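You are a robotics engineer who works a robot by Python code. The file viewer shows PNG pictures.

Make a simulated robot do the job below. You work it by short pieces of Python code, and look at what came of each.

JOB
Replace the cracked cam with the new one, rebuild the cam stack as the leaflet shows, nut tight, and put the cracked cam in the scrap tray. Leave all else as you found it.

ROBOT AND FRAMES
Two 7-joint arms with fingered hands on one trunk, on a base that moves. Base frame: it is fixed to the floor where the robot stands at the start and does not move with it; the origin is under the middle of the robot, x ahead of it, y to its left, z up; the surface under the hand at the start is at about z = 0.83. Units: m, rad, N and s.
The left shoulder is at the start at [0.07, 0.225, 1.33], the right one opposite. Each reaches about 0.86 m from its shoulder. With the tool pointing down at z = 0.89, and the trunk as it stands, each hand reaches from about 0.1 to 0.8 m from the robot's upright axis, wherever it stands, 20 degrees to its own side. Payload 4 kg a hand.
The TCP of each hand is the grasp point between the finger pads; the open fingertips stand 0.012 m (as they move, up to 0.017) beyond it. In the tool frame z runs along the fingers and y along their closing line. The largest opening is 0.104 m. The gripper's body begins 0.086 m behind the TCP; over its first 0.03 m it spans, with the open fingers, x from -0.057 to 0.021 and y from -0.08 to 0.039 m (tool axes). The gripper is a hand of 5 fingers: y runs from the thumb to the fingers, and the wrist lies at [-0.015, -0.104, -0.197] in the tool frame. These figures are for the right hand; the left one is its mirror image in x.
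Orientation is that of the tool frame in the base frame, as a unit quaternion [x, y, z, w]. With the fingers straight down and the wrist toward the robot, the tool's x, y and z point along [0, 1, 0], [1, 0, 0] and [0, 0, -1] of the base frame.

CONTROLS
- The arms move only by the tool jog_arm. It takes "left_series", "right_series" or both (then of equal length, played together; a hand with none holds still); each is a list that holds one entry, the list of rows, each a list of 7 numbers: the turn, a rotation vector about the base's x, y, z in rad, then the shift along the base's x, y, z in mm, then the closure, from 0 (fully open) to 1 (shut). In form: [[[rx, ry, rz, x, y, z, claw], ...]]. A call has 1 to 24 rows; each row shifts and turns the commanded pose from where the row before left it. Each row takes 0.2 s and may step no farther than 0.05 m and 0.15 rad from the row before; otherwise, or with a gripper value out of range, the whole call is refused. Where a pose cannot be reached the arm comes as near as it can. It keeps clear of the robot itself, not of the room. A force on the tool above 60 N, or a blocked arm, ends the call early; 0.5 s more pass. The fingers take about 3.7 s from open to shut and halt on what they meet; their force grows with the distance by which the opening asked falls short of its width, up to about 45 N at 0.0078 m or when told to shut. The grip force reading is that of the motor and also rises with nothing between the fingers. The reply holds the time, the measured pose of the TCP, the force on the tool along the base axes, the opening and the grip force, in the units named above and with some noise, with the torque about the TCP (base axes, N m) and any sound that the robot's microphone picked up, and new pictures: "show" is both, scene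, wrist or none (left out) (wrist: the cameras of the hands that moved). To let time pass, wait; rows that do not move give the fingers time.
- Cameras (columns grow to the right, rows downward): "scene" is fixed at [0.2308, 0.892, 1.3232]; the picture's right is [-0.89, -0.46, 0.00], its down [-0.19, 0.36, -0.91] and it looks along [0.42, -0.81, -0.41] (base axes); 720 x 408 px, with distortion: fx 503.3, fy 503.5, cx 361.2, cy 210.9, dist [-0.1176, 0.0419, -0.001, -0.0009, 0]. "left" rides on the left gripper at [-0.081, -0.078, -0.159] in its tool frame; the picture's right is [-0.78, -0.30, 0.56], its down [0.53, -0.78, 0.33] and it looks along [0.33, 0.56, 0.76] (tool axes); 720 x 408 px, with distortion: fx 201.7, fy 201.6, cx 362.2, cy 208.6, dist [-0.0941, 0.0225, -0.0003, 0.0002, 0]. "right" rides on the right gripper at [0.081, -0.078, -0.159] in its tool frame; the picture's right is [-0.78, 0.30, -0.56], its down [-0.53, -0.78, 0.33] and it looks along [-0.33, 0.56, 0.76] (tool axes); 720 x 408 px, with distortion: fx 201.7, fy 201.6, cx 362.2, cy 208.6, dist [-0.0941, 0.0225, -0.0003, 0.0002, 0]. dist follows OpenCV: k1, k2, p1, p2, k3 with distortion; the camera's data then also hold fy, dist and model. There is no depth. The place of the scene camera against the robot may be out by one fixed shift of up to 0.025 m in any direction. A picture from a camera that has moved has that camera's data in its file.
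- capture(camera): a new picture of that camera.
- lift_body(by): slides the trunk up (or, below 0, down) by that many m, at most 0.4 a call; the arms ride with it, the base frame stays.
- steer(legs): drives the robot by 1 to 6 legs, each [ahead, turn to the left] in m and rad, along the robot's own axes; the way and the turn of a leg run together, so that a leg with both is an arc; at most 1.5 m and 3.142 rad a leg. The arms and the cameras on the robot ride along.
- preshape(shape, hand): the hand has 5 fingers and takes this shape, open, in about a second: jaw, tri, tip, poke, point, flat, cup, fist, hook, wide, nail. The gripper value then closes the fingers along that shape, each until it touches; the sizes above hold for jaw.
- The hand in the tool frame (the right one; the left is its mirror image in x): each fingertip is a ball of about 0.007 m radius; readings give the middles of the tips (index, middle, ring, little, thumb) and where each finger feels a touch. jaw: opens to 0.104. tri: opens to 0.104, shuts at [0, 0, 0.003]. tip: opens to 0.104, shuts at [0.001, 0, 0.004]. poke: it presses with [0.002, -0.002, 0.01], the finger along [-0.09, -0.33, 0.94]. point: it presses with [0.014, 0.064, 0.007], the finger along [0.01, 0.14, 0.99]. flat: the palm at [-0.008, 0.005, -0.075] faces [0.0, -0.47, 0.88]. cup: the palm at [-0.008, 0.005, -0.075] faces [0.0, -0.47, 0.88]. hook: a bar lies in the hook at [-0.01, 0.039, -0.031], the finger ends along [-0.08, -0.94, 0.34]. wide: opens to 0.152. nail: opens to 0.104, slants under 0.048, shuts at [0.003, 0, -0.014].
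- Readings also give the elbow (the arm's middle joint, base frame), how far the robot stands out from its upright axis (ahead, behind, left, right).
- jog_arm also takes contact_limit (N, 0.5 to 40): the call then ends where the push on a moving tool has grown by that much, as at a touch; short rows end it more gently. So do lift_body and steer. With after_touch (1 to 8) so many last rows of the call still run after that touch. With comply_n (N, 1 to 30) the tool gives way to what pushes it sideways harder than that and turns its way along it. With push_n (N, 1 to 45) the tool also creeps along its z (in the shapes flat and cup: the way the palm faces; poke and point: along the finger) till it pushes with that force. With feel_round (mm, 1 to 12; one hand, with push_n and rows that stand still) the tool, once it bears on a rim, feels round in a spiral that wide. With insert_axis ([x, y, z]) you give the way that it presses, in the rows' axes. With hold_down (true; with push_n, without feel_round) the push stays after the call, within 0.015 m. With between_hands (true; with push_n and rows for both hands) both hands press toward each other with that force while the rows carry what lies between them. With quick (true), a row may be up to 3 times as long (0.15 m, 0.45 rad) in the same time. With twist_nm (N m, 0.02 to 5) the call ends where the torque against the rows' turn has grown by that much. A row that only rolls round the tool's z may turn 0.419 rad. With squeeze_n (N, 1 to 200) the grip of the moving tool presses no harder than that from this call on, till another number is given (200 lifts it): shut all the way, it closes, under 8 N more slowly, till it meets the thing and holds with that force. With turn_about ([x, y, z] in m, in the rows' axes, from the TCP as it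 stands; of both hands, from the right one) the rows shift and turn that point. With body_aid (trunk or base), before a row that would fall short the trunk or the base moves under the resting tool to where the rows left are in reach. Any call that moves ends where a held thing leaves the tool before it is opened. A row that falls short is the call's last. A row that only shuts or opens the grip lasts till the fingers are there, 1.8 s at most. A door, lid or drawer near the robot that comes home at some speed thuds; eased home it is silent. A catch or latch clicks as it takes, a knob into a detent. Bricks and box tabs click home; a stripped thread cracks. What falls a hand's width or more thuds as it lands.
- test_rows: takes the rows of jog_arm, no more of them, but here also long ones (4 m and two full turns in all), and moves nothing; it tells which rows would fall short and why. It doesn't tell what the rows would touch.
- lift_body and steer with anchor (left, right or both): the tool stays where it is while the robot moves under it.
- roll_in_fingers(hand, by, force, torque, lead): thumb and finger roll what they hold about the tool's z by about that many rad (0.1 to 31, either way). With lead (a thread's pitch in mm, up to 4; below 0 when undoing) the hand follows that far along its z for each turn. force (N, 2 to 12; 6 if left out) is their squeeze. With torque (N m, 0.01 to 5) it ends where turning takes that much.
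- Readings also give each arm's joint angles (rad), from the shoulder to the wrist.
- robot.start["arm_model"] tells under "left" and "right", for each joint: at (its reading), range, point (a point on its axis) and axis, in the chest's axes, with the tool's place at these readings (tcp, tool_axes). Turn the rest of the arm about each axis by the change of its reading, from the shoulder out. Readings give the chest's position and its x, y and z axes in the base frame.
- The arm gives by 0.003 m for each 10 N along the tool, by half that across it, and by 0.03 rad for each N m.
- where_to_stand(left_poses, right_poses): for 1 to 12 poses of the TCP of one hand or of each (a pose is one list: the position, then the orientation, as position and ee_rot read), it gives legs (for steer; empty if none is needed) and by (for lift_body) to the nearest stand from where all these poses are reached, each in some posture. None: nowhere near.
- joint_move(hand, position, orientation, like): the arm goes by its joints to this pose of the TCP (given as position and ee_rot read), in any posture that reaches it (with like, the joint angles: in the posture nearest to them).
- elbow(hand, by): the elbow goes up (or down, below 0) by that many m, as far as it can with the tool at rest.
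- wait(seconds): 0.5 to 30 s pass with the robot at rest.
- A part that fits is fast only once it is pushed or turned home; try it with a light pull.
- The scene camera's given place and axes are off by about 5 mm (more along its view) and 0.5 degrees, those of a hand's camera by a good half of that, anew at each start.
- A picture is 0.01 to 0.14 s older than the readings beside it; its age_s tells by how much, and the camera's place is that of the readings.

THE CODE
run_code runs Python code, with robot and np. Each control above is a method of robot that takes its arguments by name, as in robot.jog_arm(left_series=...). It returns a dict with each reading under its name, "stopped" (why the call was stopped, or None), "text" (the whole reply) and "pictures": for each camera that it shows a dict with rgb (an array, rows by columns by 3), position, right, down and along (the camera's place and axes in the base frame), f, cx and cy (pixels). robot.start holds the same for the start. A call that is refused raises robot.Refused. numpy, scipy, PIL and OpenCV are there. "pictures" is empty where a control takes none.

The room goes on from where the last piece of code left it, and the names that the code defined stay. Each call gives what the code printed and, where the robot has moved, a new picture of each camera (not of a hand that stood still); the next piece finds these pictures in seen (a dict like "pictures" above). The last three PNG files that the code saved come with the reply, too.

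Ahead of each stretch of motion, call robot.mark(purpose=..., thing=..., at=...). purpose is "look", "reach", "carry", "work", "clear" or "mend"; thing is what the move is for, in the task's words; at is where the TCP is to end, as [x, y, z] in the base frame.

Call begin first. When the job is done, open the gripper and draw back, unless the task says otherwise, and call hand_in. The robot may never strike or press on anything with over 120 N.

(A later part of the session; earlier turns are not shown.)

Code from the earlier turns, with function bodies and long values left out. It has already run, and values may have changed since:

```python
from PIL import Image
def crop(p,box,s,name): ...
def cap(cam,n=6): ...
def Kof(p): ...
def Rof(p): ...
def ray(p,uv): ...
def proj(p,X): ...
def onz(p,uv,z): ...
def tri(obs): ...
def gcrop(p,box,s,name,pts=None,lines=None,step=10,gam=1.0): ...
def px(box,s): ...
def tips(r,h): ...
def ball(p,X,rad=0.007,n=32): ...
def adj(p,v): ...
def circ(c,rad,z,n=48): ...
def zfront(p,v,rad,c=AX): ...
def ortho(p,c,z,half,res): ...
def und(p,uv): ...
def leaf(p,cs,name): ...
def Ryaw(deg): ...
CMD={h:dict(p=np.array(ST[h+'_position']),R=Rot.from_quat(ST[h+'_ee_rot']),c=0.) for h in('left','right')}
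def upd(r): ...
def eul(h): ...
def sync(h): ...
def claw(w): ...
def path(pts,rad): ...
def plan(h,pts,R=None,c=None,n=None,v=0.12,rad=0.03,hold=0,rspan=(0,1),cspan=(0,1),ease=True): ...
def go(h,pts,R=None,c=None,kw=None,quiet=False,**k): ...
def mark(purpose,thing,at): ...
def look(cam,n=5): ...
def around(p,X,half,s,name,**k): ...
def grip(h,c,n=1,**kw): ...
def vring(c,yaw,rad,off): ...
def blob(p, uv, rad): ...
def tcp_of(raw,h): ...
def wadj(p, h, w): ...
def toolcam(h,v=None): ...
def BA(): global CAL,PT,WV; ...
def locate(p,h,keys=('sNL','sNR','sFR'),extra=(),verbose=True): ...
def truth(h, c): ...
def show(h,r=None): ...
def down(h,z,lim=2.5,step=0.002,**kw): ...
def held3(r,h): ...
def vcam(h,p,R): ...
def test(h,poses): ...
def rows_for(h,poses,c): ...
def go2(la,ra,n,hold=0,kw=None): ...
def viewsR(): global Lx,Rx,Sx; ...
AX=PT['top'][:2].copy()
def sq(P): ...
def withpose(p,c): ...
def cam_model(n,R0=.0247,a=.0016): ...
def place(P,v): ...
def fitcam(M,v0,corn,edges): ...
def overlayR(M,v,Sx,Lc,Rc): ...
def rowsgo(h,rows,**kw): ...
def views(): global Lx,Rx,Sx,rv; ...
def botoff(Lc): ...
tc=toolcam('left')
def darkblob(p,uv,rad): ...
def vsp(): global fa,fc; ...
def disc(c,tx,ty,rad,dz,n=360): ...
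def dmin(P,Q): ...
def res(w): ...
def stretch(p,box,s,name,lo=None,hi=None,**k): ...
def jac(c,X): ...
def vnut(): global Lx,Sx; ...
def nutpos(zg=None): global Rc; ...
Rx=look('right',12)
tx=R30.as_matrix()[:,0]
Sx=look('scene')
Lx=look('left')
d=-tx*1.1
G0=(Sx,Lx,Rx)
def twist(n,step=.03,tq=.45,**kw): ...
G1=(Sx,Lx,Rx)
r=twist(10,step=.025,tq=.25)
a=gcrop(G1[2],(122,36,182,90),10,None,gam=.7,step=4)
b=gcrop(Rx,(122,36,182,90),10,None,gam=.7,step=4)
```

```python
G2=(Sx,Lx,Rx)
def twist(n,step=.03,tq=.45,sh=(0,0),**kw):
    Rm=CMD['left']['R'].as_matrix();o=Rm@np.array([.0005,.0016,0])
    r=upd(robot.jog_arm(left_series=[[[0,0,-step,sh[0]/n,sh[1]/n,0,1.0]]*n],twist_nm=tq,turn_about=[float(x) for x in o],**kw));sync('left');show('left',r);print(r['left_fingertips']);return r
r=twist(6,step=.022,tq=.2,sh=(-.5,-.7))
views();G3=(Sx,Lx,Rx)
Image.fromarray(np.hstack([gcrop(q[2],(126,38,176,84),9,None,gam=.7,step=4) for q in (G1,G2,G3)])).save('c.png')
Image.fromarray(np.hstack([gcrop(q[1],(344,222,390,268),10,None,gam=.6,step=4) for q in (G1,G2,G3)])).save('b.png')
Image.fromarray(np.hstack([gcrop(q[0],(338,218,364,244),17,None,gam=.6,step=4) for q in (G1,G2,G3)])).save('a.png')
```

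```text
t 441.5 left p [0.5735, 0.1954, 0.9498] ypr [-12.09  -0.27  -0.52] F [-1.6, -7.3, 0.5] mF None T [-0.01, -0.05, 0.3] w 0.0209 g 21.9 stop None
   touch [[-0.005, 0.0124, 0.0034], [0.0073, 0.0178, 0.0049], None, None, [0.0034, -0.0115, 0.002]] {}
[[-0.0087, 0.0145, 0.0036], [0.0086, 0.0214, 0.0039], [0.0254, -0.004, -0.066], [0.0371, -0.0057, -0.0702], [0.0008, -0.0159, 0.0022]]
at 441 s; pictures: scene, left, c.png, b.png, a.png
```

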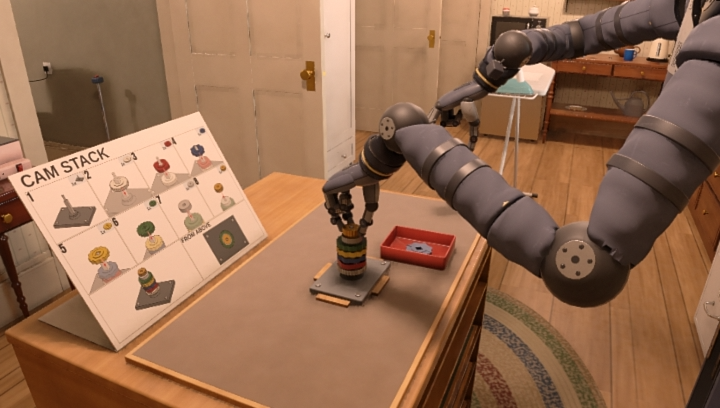

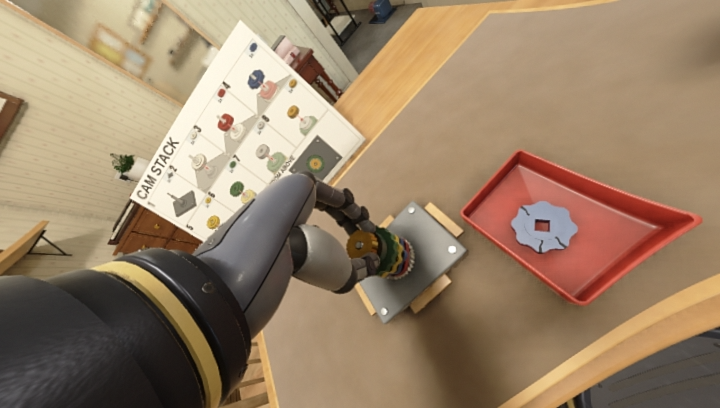

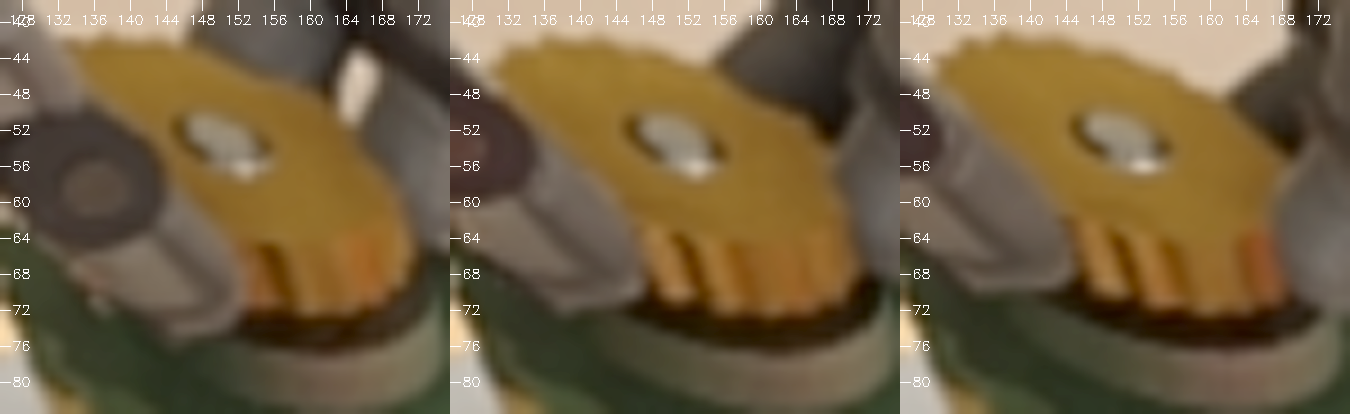

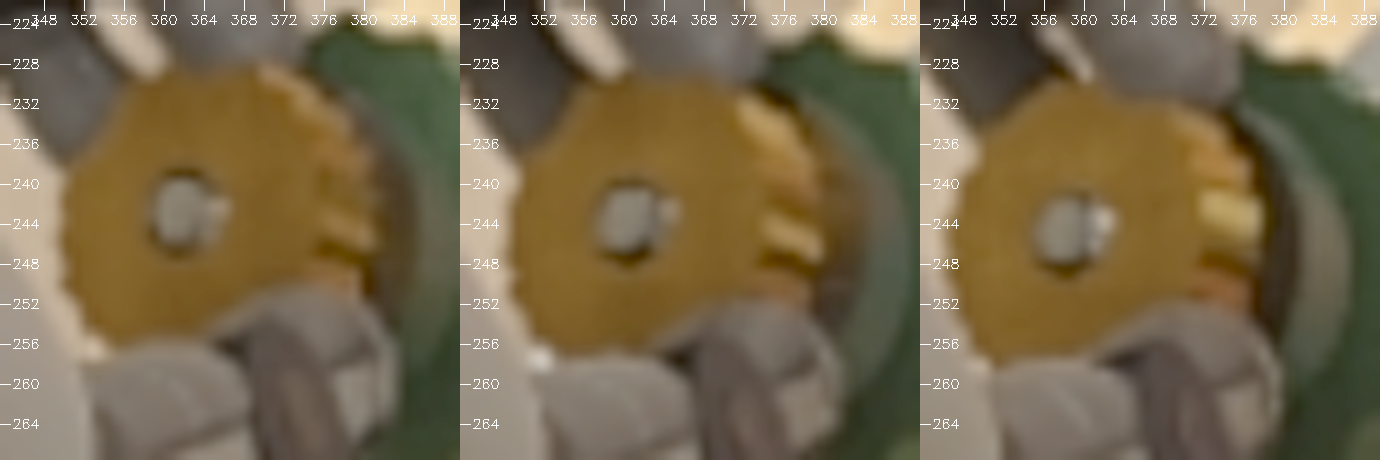

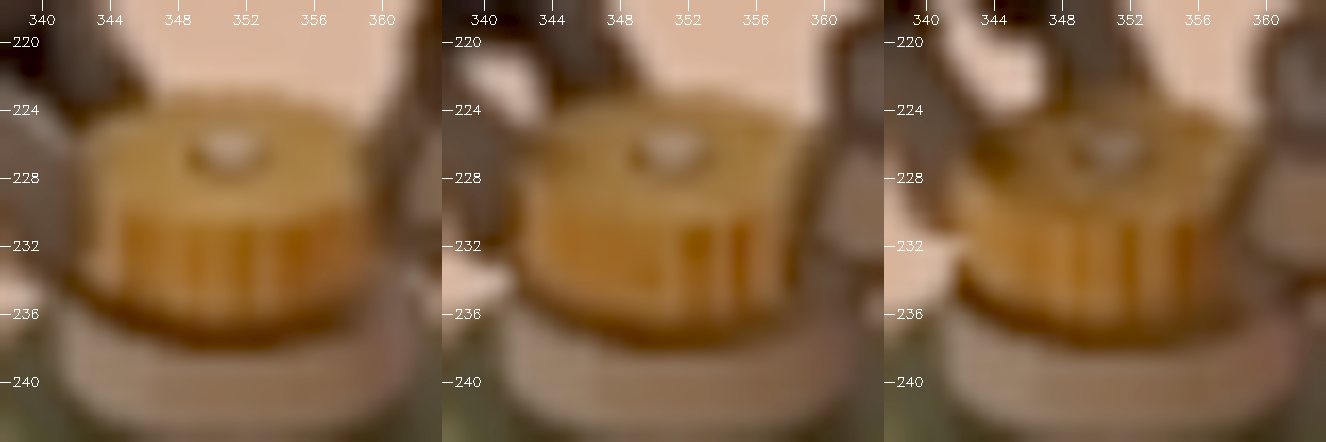

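```python
r=twist(5,step=.015,tq=.2,sh=(.4,2.2))
Lx=look('left');uL=blob(Lx,(361,243.5),4.5);print(uL,np.round(onz(tc,uL,-.002)*1e3,2))
if not r['stopped'] and np.hypot(*r['left_force'][:2])<6:
    r=twist(10,step=.025,tq=.2)
views();G4=(Sx,Lx,Rx);uL=blob(Lx,(361,243.5),4.5);print(uL,np.round(onz(tc,uL,-.002)*1e3,2))
print([l for l in r['text'].split('\n') if 'allow' in l or 'sound' in l or 'heard' in l])
Image.fromarray(np.hstack([gcrop(q[2],(126,38,176,84),9,None,gam=.7,step=4) for q in (G2,G3,G4)])).save('c.png')
Image.fromarray(np.hstack([gcrop(q[1],(344,222,390,268),10,None,gam=.6,step=4) for q in (G2,G3,G4)])).save('b.png')
```

```text
t 443.0 left p [0.5709, 0.1938, 0.9504] ypr [-16.93  -0.27  -0.37] F [-6.0, -9.6, 0.2] mF None T [-0.04, -0.06, 0.07] w 0.021 g 21.8 stop None
   touch [[-0.0028, 0.0098, 0.0021], [0.0092, 0.0177, 0.0049], None, None, [0.0044, -0.0112, 0.0022]] {}
[[-0.0078, 0.0119, 0.0018], [0.0076, 0.0222, 0.0046], [0.0254, -0.004, -0.066], [0.0371, -0.0057, -0.0702], [0.0026, -0.0151, 0.0022]]
[355.98829742 245.14956472] [ 7.55  2.98 -2.  ]
[358.15932066 244.34371209] [ 5.    2.48 -2.  ]
["left joints allow a turn about the tool's z of: [2.967, -2.094]"]
at 443 s; pictures: scene, left, a.png, c.png, b.png
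```

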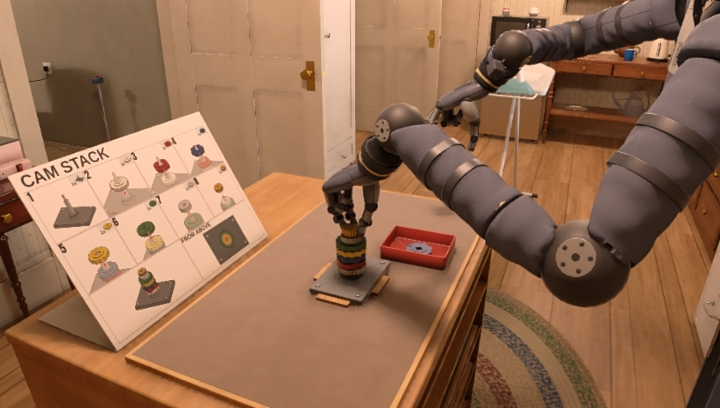

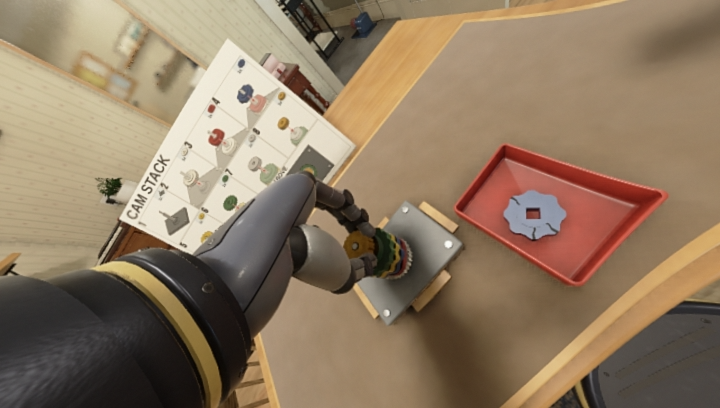

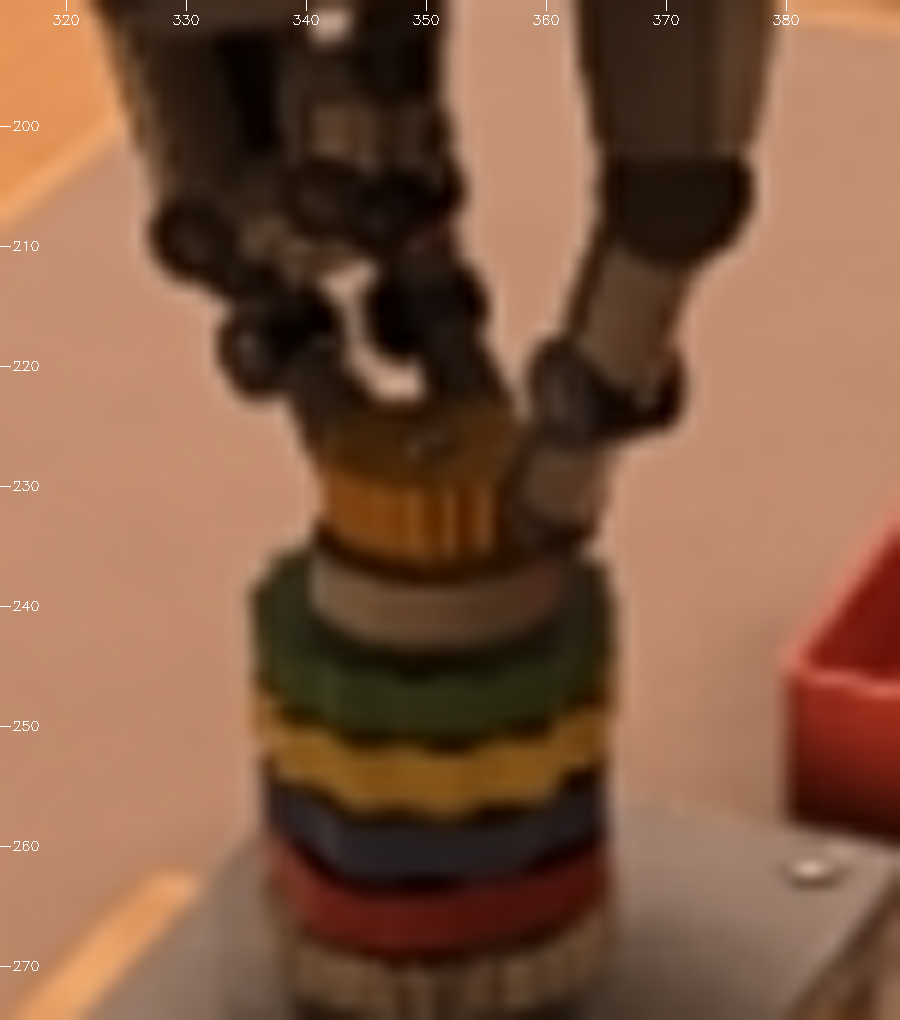

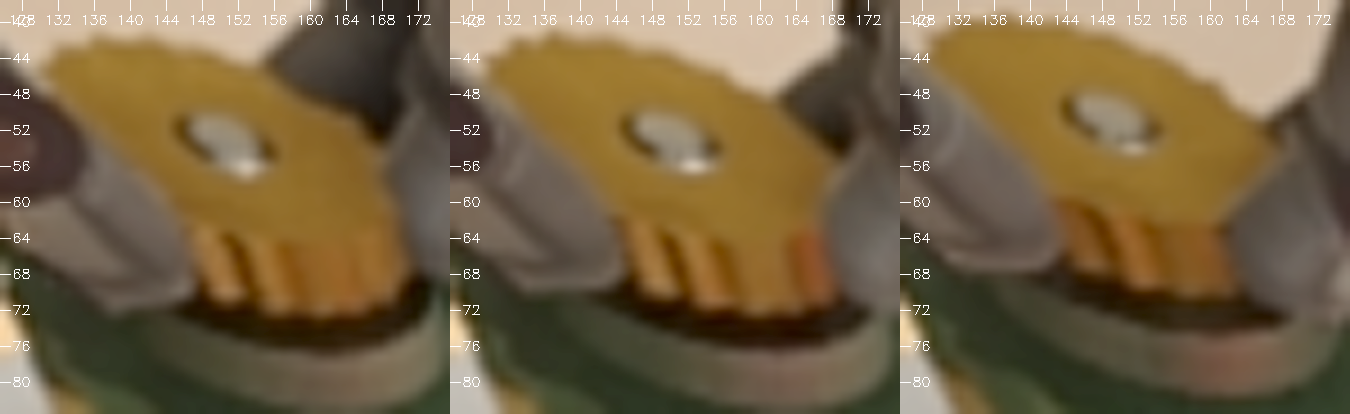

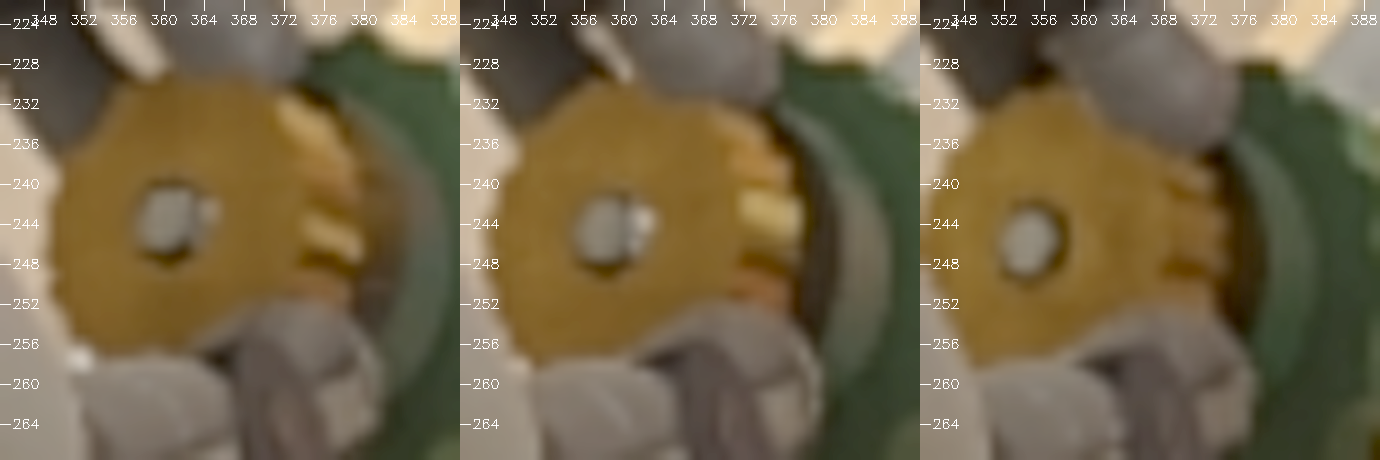

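```python
print(r['left_joint angles'],robot.start['arm_model']['left'])
mark('mend','nut',[0.5745,0.199,0.950])
r=upd(robot.jog_arm(left_series=[[[0,0,0,0,0,0,claw(.040)]]*2]));CMD['left']['c']=claw(.04);sync('left');show('left',r);print(r['left_joint angles'])
views();G5=(Sx,Lx,Rx)
```

```text
[0.401, 0.464, -0.412, 1.731, 0.494, -1.255, 0.173] {'at': [-0.01222, 0.60825, 0.10734, 2.50996, 0.55292, -1.76592, 0.43022], 'range': [[-1.15192, 2.96706], [-0.40143, 2.56563], [-2.56563, 2.56563], [0.03491, 2.51327], [-2.86234, 2.86234], [-2.00713, 2.00713], [-3.00197, 3.00197]], 'point': [[0.0698, 0.1549, 0.0001], [0.0698, 0.2249, 0.0001], [0.0688, 0.2814, -0.0811], [0.0865, 0.4152, -0.2697], [0.1615, 0.3828, -0.21], [0.287, 0.2965, -0.0643], [0.3201, 0.2965, -0.1082]], 'axis': [[0.0, -1.0, -0.0001], [0.9999, 0.0, -0.012], [0.0099, -0.5715, 0.8206], [0.1002, -0.8159, -0.5694], [-0.5954, 0.4094, -0.6913], [-0.3333, -0.9088, -0.2511], [-0.6018, 0.0001, 0.7987]], 'slides': [False, False, False, False, False, False, False], 'tcp': [0.3914, 0.2815, -0.2615], 'tool_axes': [[0.0002, 1.0, 0.0], [1.0, -0.0002, -0.0001], [-0.0001, 0.0, -1.0]]}
t 445.8 left p [0.5706, 0.1906, 0.9484] ypr [-17.25  -0.48  -0.65] F [0.6, 0.2, -0.1] mF [-0.52, -0.78, 0.18] T [0.0, -0.02, 0.01] w 0.0415 g 0.1 stop None
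   touch None {}
[0.394, 0.459, -0.415, 1.74, 0.49, -1.251, 0.175]
at 446 s; pictures: scene, left, a.png, b.png, c.png
```

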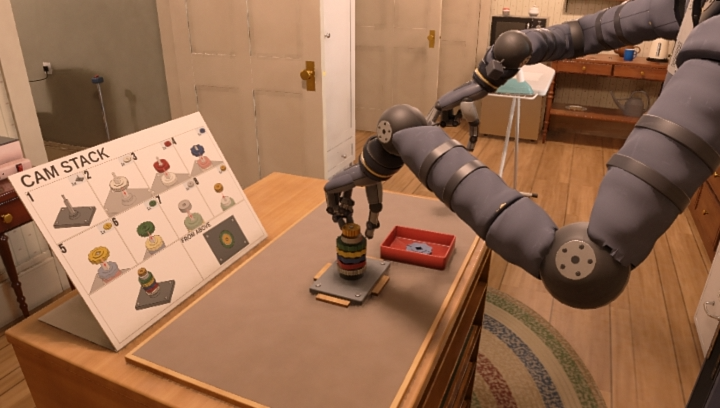

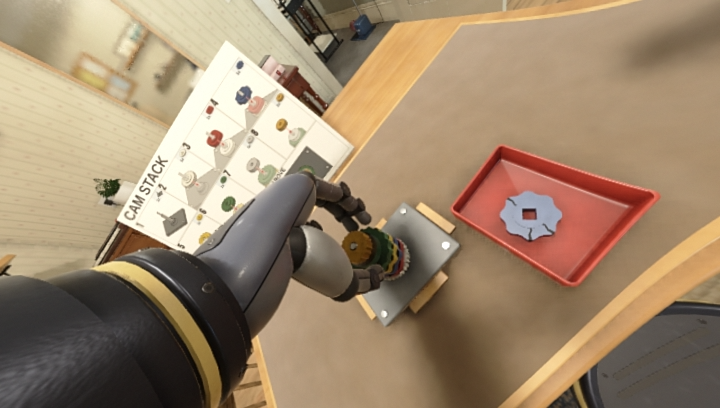

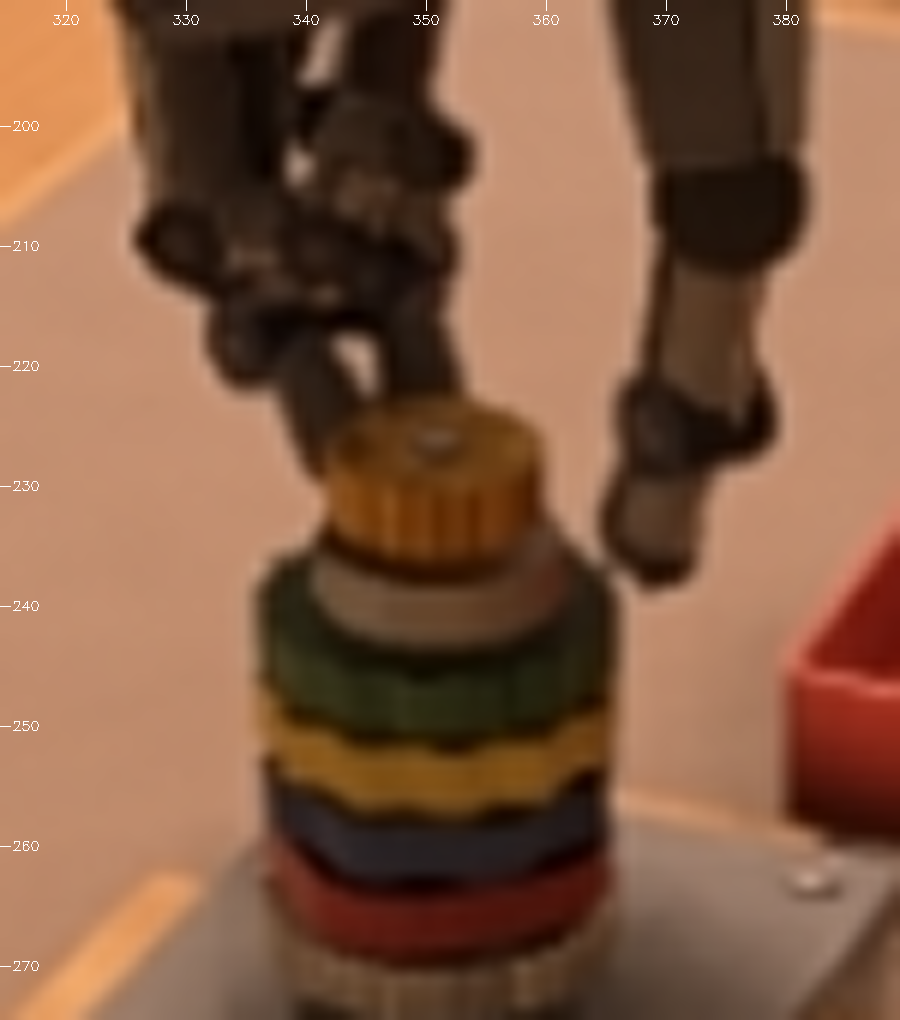

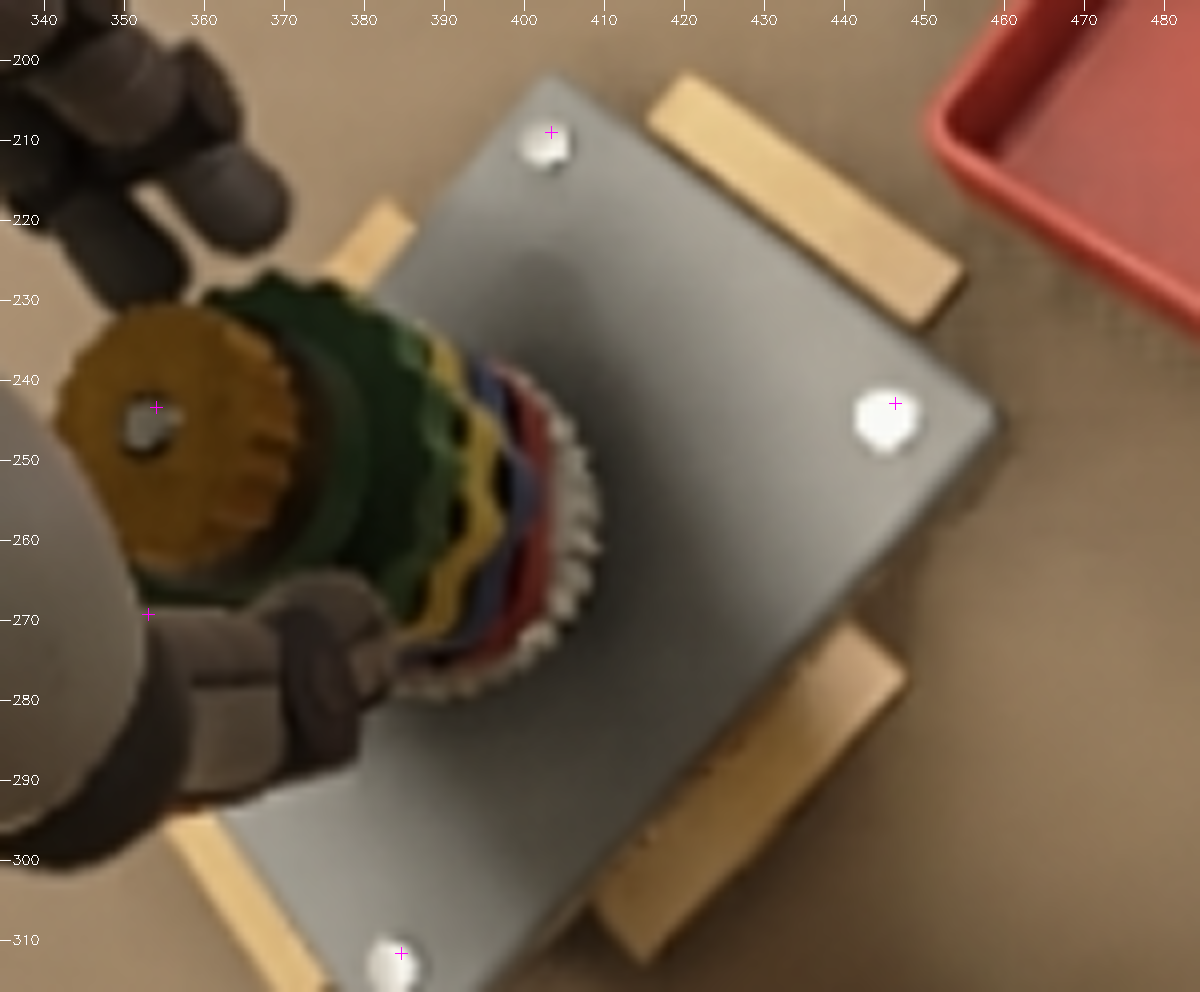

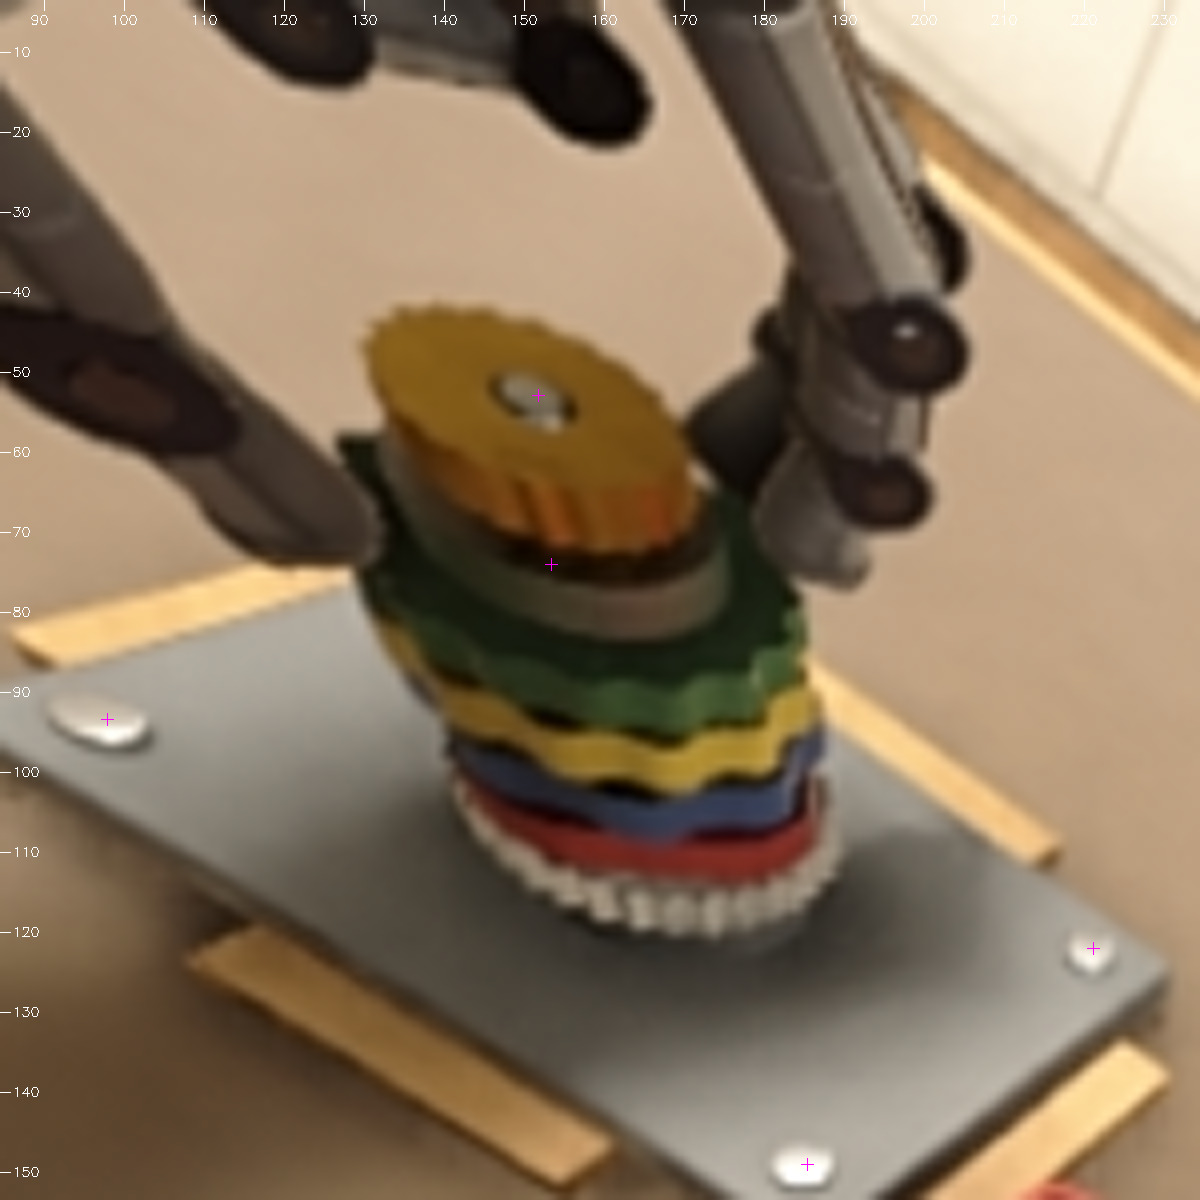

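```python
def hole(L,g):
    # centre of the non-gold patch (stud + gap) inside the nut's top face
    a=L['rgb'].astype(float);sat=(a[...,0]-a[...,2]);u,v=g
    for _ in range(4):
        yy,xx=np.mgrid[:408,:720];d=np.hypot(xx-u,yy-v);ring=(d>6)&(d<8);w=np.clip(np.median(sat[ring])*.8-sat,0,None)*(d<6.5)
        u,v=(w*xx).sum()/w.sum(),(w*yy).sum()/w.sum()
    return np.array([u,v])
for q,g in ((G0,(362,243)),(G1,(362,243)),(G2,(360.5,243.5)),(G3,(358.5,244.5)),(G5,(353,245.8))): 
    h=hole(q[1],g);print(h,np.round(onz(tc,h,-.002)*1e3,2))
o=onz(tc,h,-.003);Rm=CMD['left']['R'].as_matrix()
d=Rm@np.array([o[0]+.0004,o[1]-.0018,0]);d[2]=.001;print(d)
mark('mend','nut',CMD['left']['p']+d)
r=go('left',[CMD['left']['p']+d],R=Ryaw(-15),n=5,hold=1)
views();h=hole(Lx,(362,243));print(h,np.round(onz(tc,h,-.002)*1e3,2))
uS=blob(Sx,(350.7,226.3),2.2);N,e=tri([(Sx,uS),(Lx,h)]);t,Rt=tcp_of(Lx['raw'],'left');print(np.round((N[:2]-AX)*1e3,2),N[2],e,t,np.round(Rt.T@(N-t)*1e3,1))
```

```text
[362.22562632 242.71702385] [ 0.27  1.67 -2.  ]
[361.97134967 242.77442182] [ 0.54  1.76 -2.  ]
[360.93255814 243.79612403] [ 1.96  1.42 -2.  ]
[358.80973451 244.96017699] [ 4.54  1.55 -2.  ]
[353.0048725  245.96264414] [11.    3.94 -2.  ]
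[0.00474756 0.00984978 0.001     ]
t 447.2 left p [0.5801, 0.2091, 0.9523] ypr [-14.79   0.12   0.34] F [0.6, -1.1, 0.6] mF None T [0.01, 0.03, 0.02] w 0.0416 g 0.1 stop None
   touch None {}
code105:6: RuntimeWarning: invalid value encountered in scalar divide
  u,v=(w*xx).sum()/w.sum(),(w*yy).sum()/w.sum()
numpy/_core/fromnumeric.py:3860: RuntimeWarning: Mean of empty slice.
  return _methods._mean(a, axis=axis, dtype=dtype,
numpy/_core/_methods.py:144: RuntimeWarning: invalid value encountered in scalar divide
  ret = ret.dtype.type(ret / rcount)
[nan nan] [nan nan nan]
[nan nan] nan [array([nan, nan]), array([nan, nan])] [0.58015875 0.20841153 0.95207788] [nan nan nan]
at 447 s; pictures: scene, left, a.png, b.png, c.png
```

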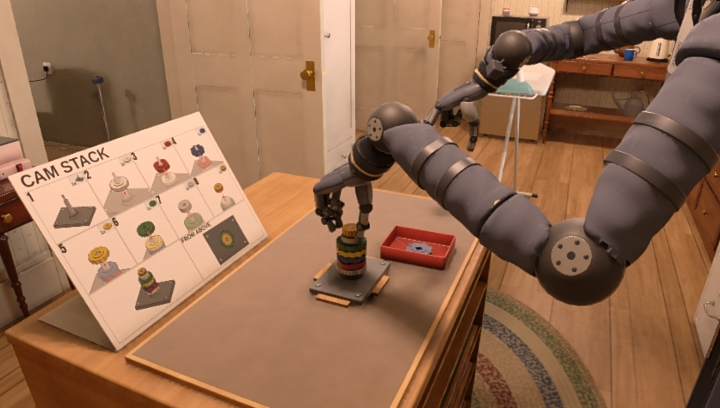

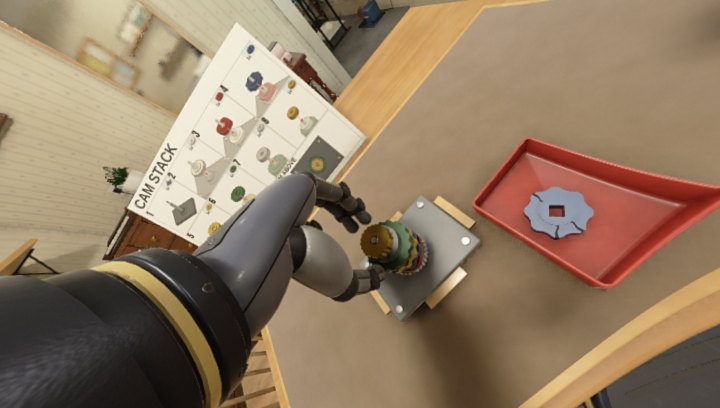

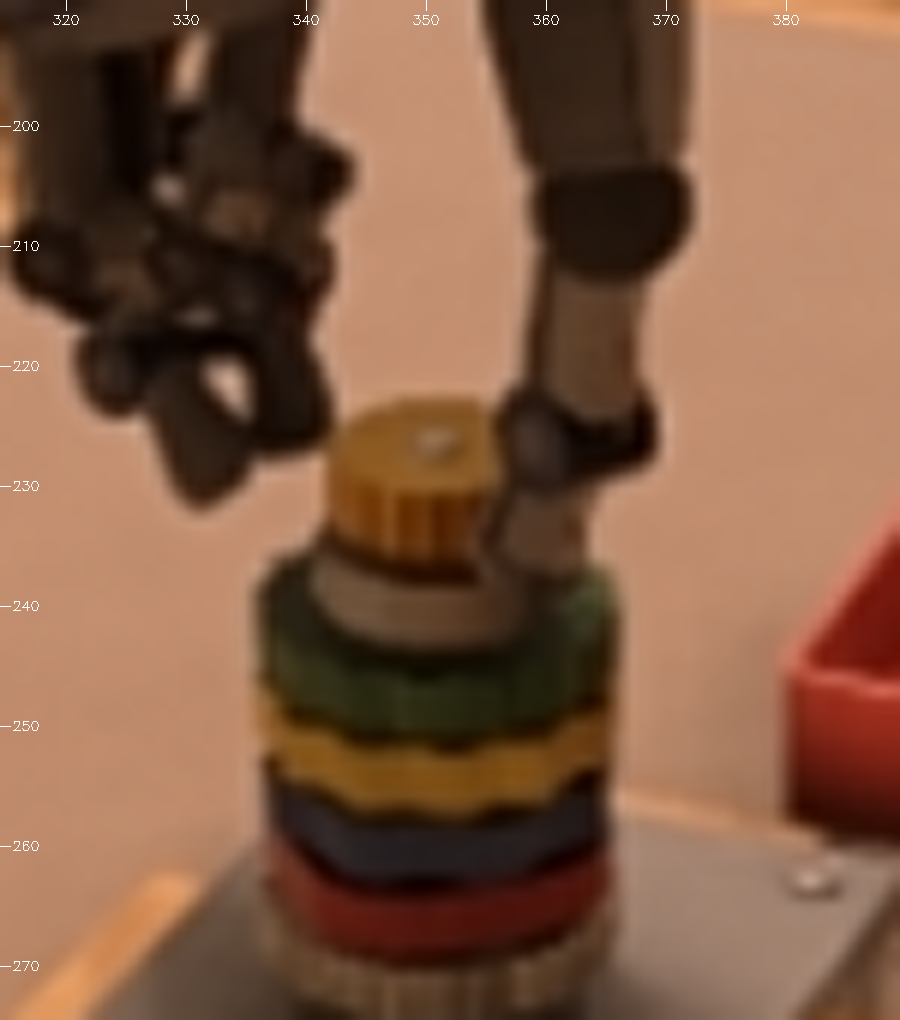

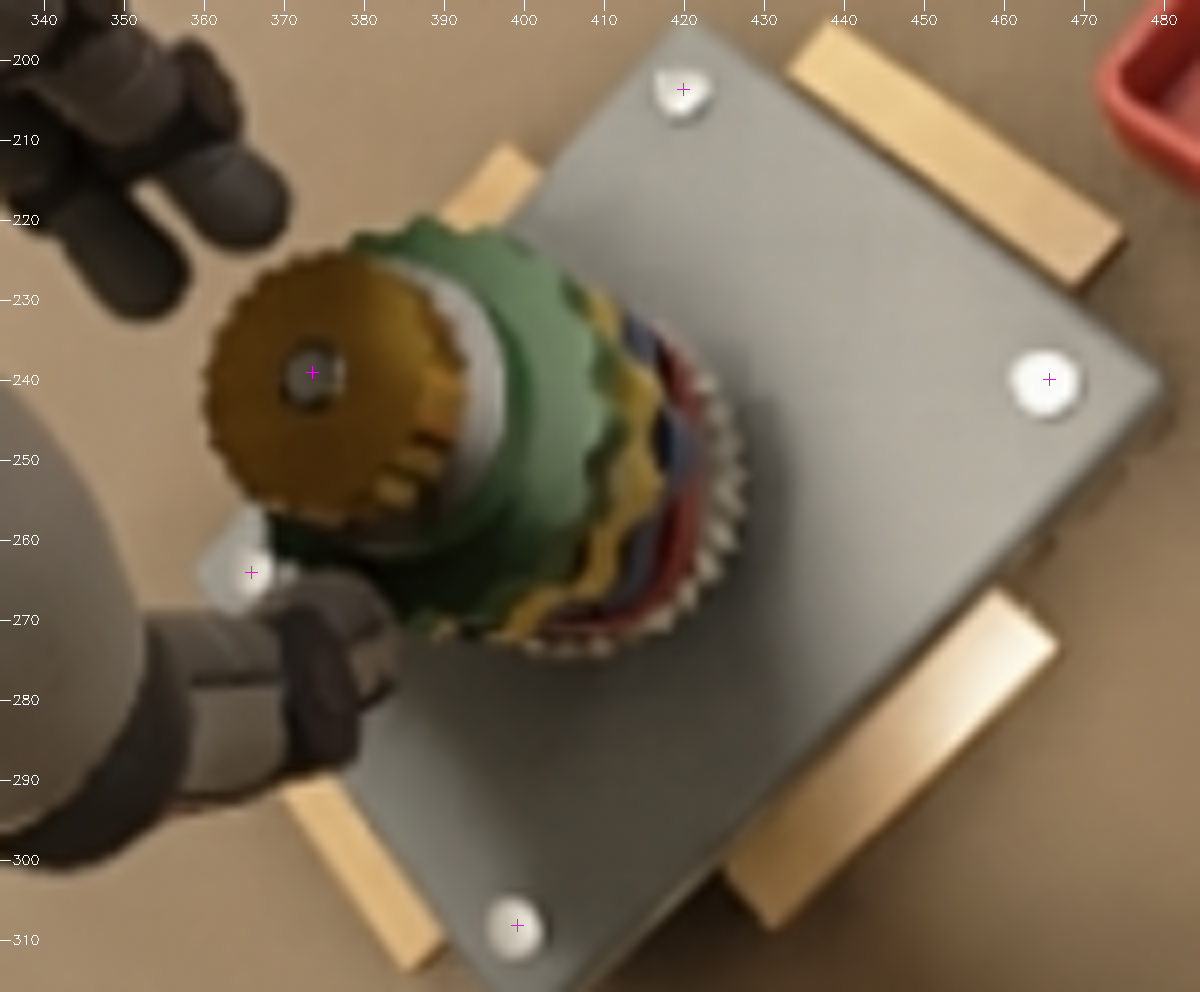

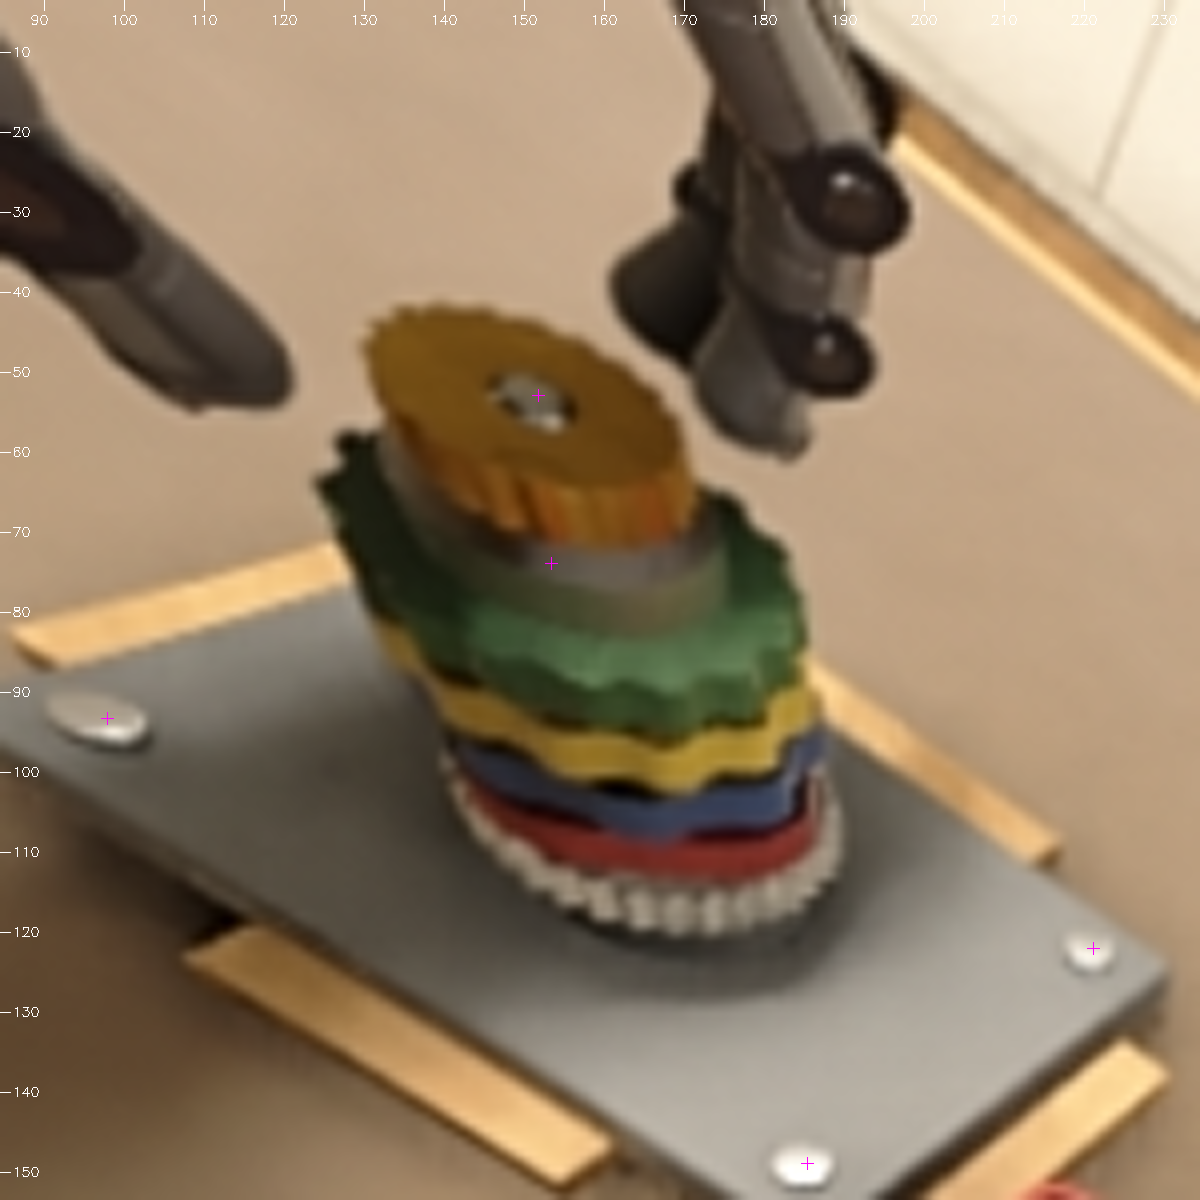

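```python
sync('left')
def nutin(g):
    h=hole(Lx,g);uS=blob(Sx,(350.7,226.3),2.2);N,e=tri([(Sx,uS),(Lx,h)]);t,Rt=tcp_of(Lx['raw'],'left');o=Rt.T@(N-t)
    print('px',np.round(h,2),'N',np.round((N[:2]-AX)*1e3,2),round(N[2],4),e,'tcp',np.round(t,4),'in tool',np.round(o*1e3,1),'at -2:',np.round(onz(tc,h,-.002)*1e3,1));return o
o=nutin((373.5,239.6));Rm=CMD['left']['R'].as_matrix()
d=Rm@(o-np.array([-.0008,.0017,-.002]));print(d)
mark('mend','nut',CMD['left']['p']+d)
r=go('left',[CMD['left']['p']+d],c=claw(.037),n=5,hold=2)
views();o=nutin((362.5,242.7))
```

```text
px [373.38 239.55] N [-0.1  0.4] 0.9515 [array([0.09, 0.07]), array([-0.17, -0.12])] tcp [0.5802 0.2084 0.9521] in tool [-10.5  -0.2   0.5] at -2: [-11.7  -1.6  -2. ]
[-0.00428609 -0.00889526 -0.00256019]
t 449.1 left p [0.5764, 0.2017, 0.949] ypr [-14.79   0.12   0.34] F [0.1, -0.1, 0.6] mF [-0.03, 0.11, -0.37] T [-0.03, 0.05, 0.01] w 0.0368 g 0.0 stop None
   touch None {}
px [364.31 242.53] N [-0.53  0.38] 0.9514 [array([0.32, 0.25]), array([-0.6 , -0.45])] tcp [0.5763 0.2003 0.9488] in tool [-1.8  1.1 -2.6] at -2: [-1.9  0.7 -2. ]
at 449 s; pictures: scene, left, a.png, b.png, c.png
```

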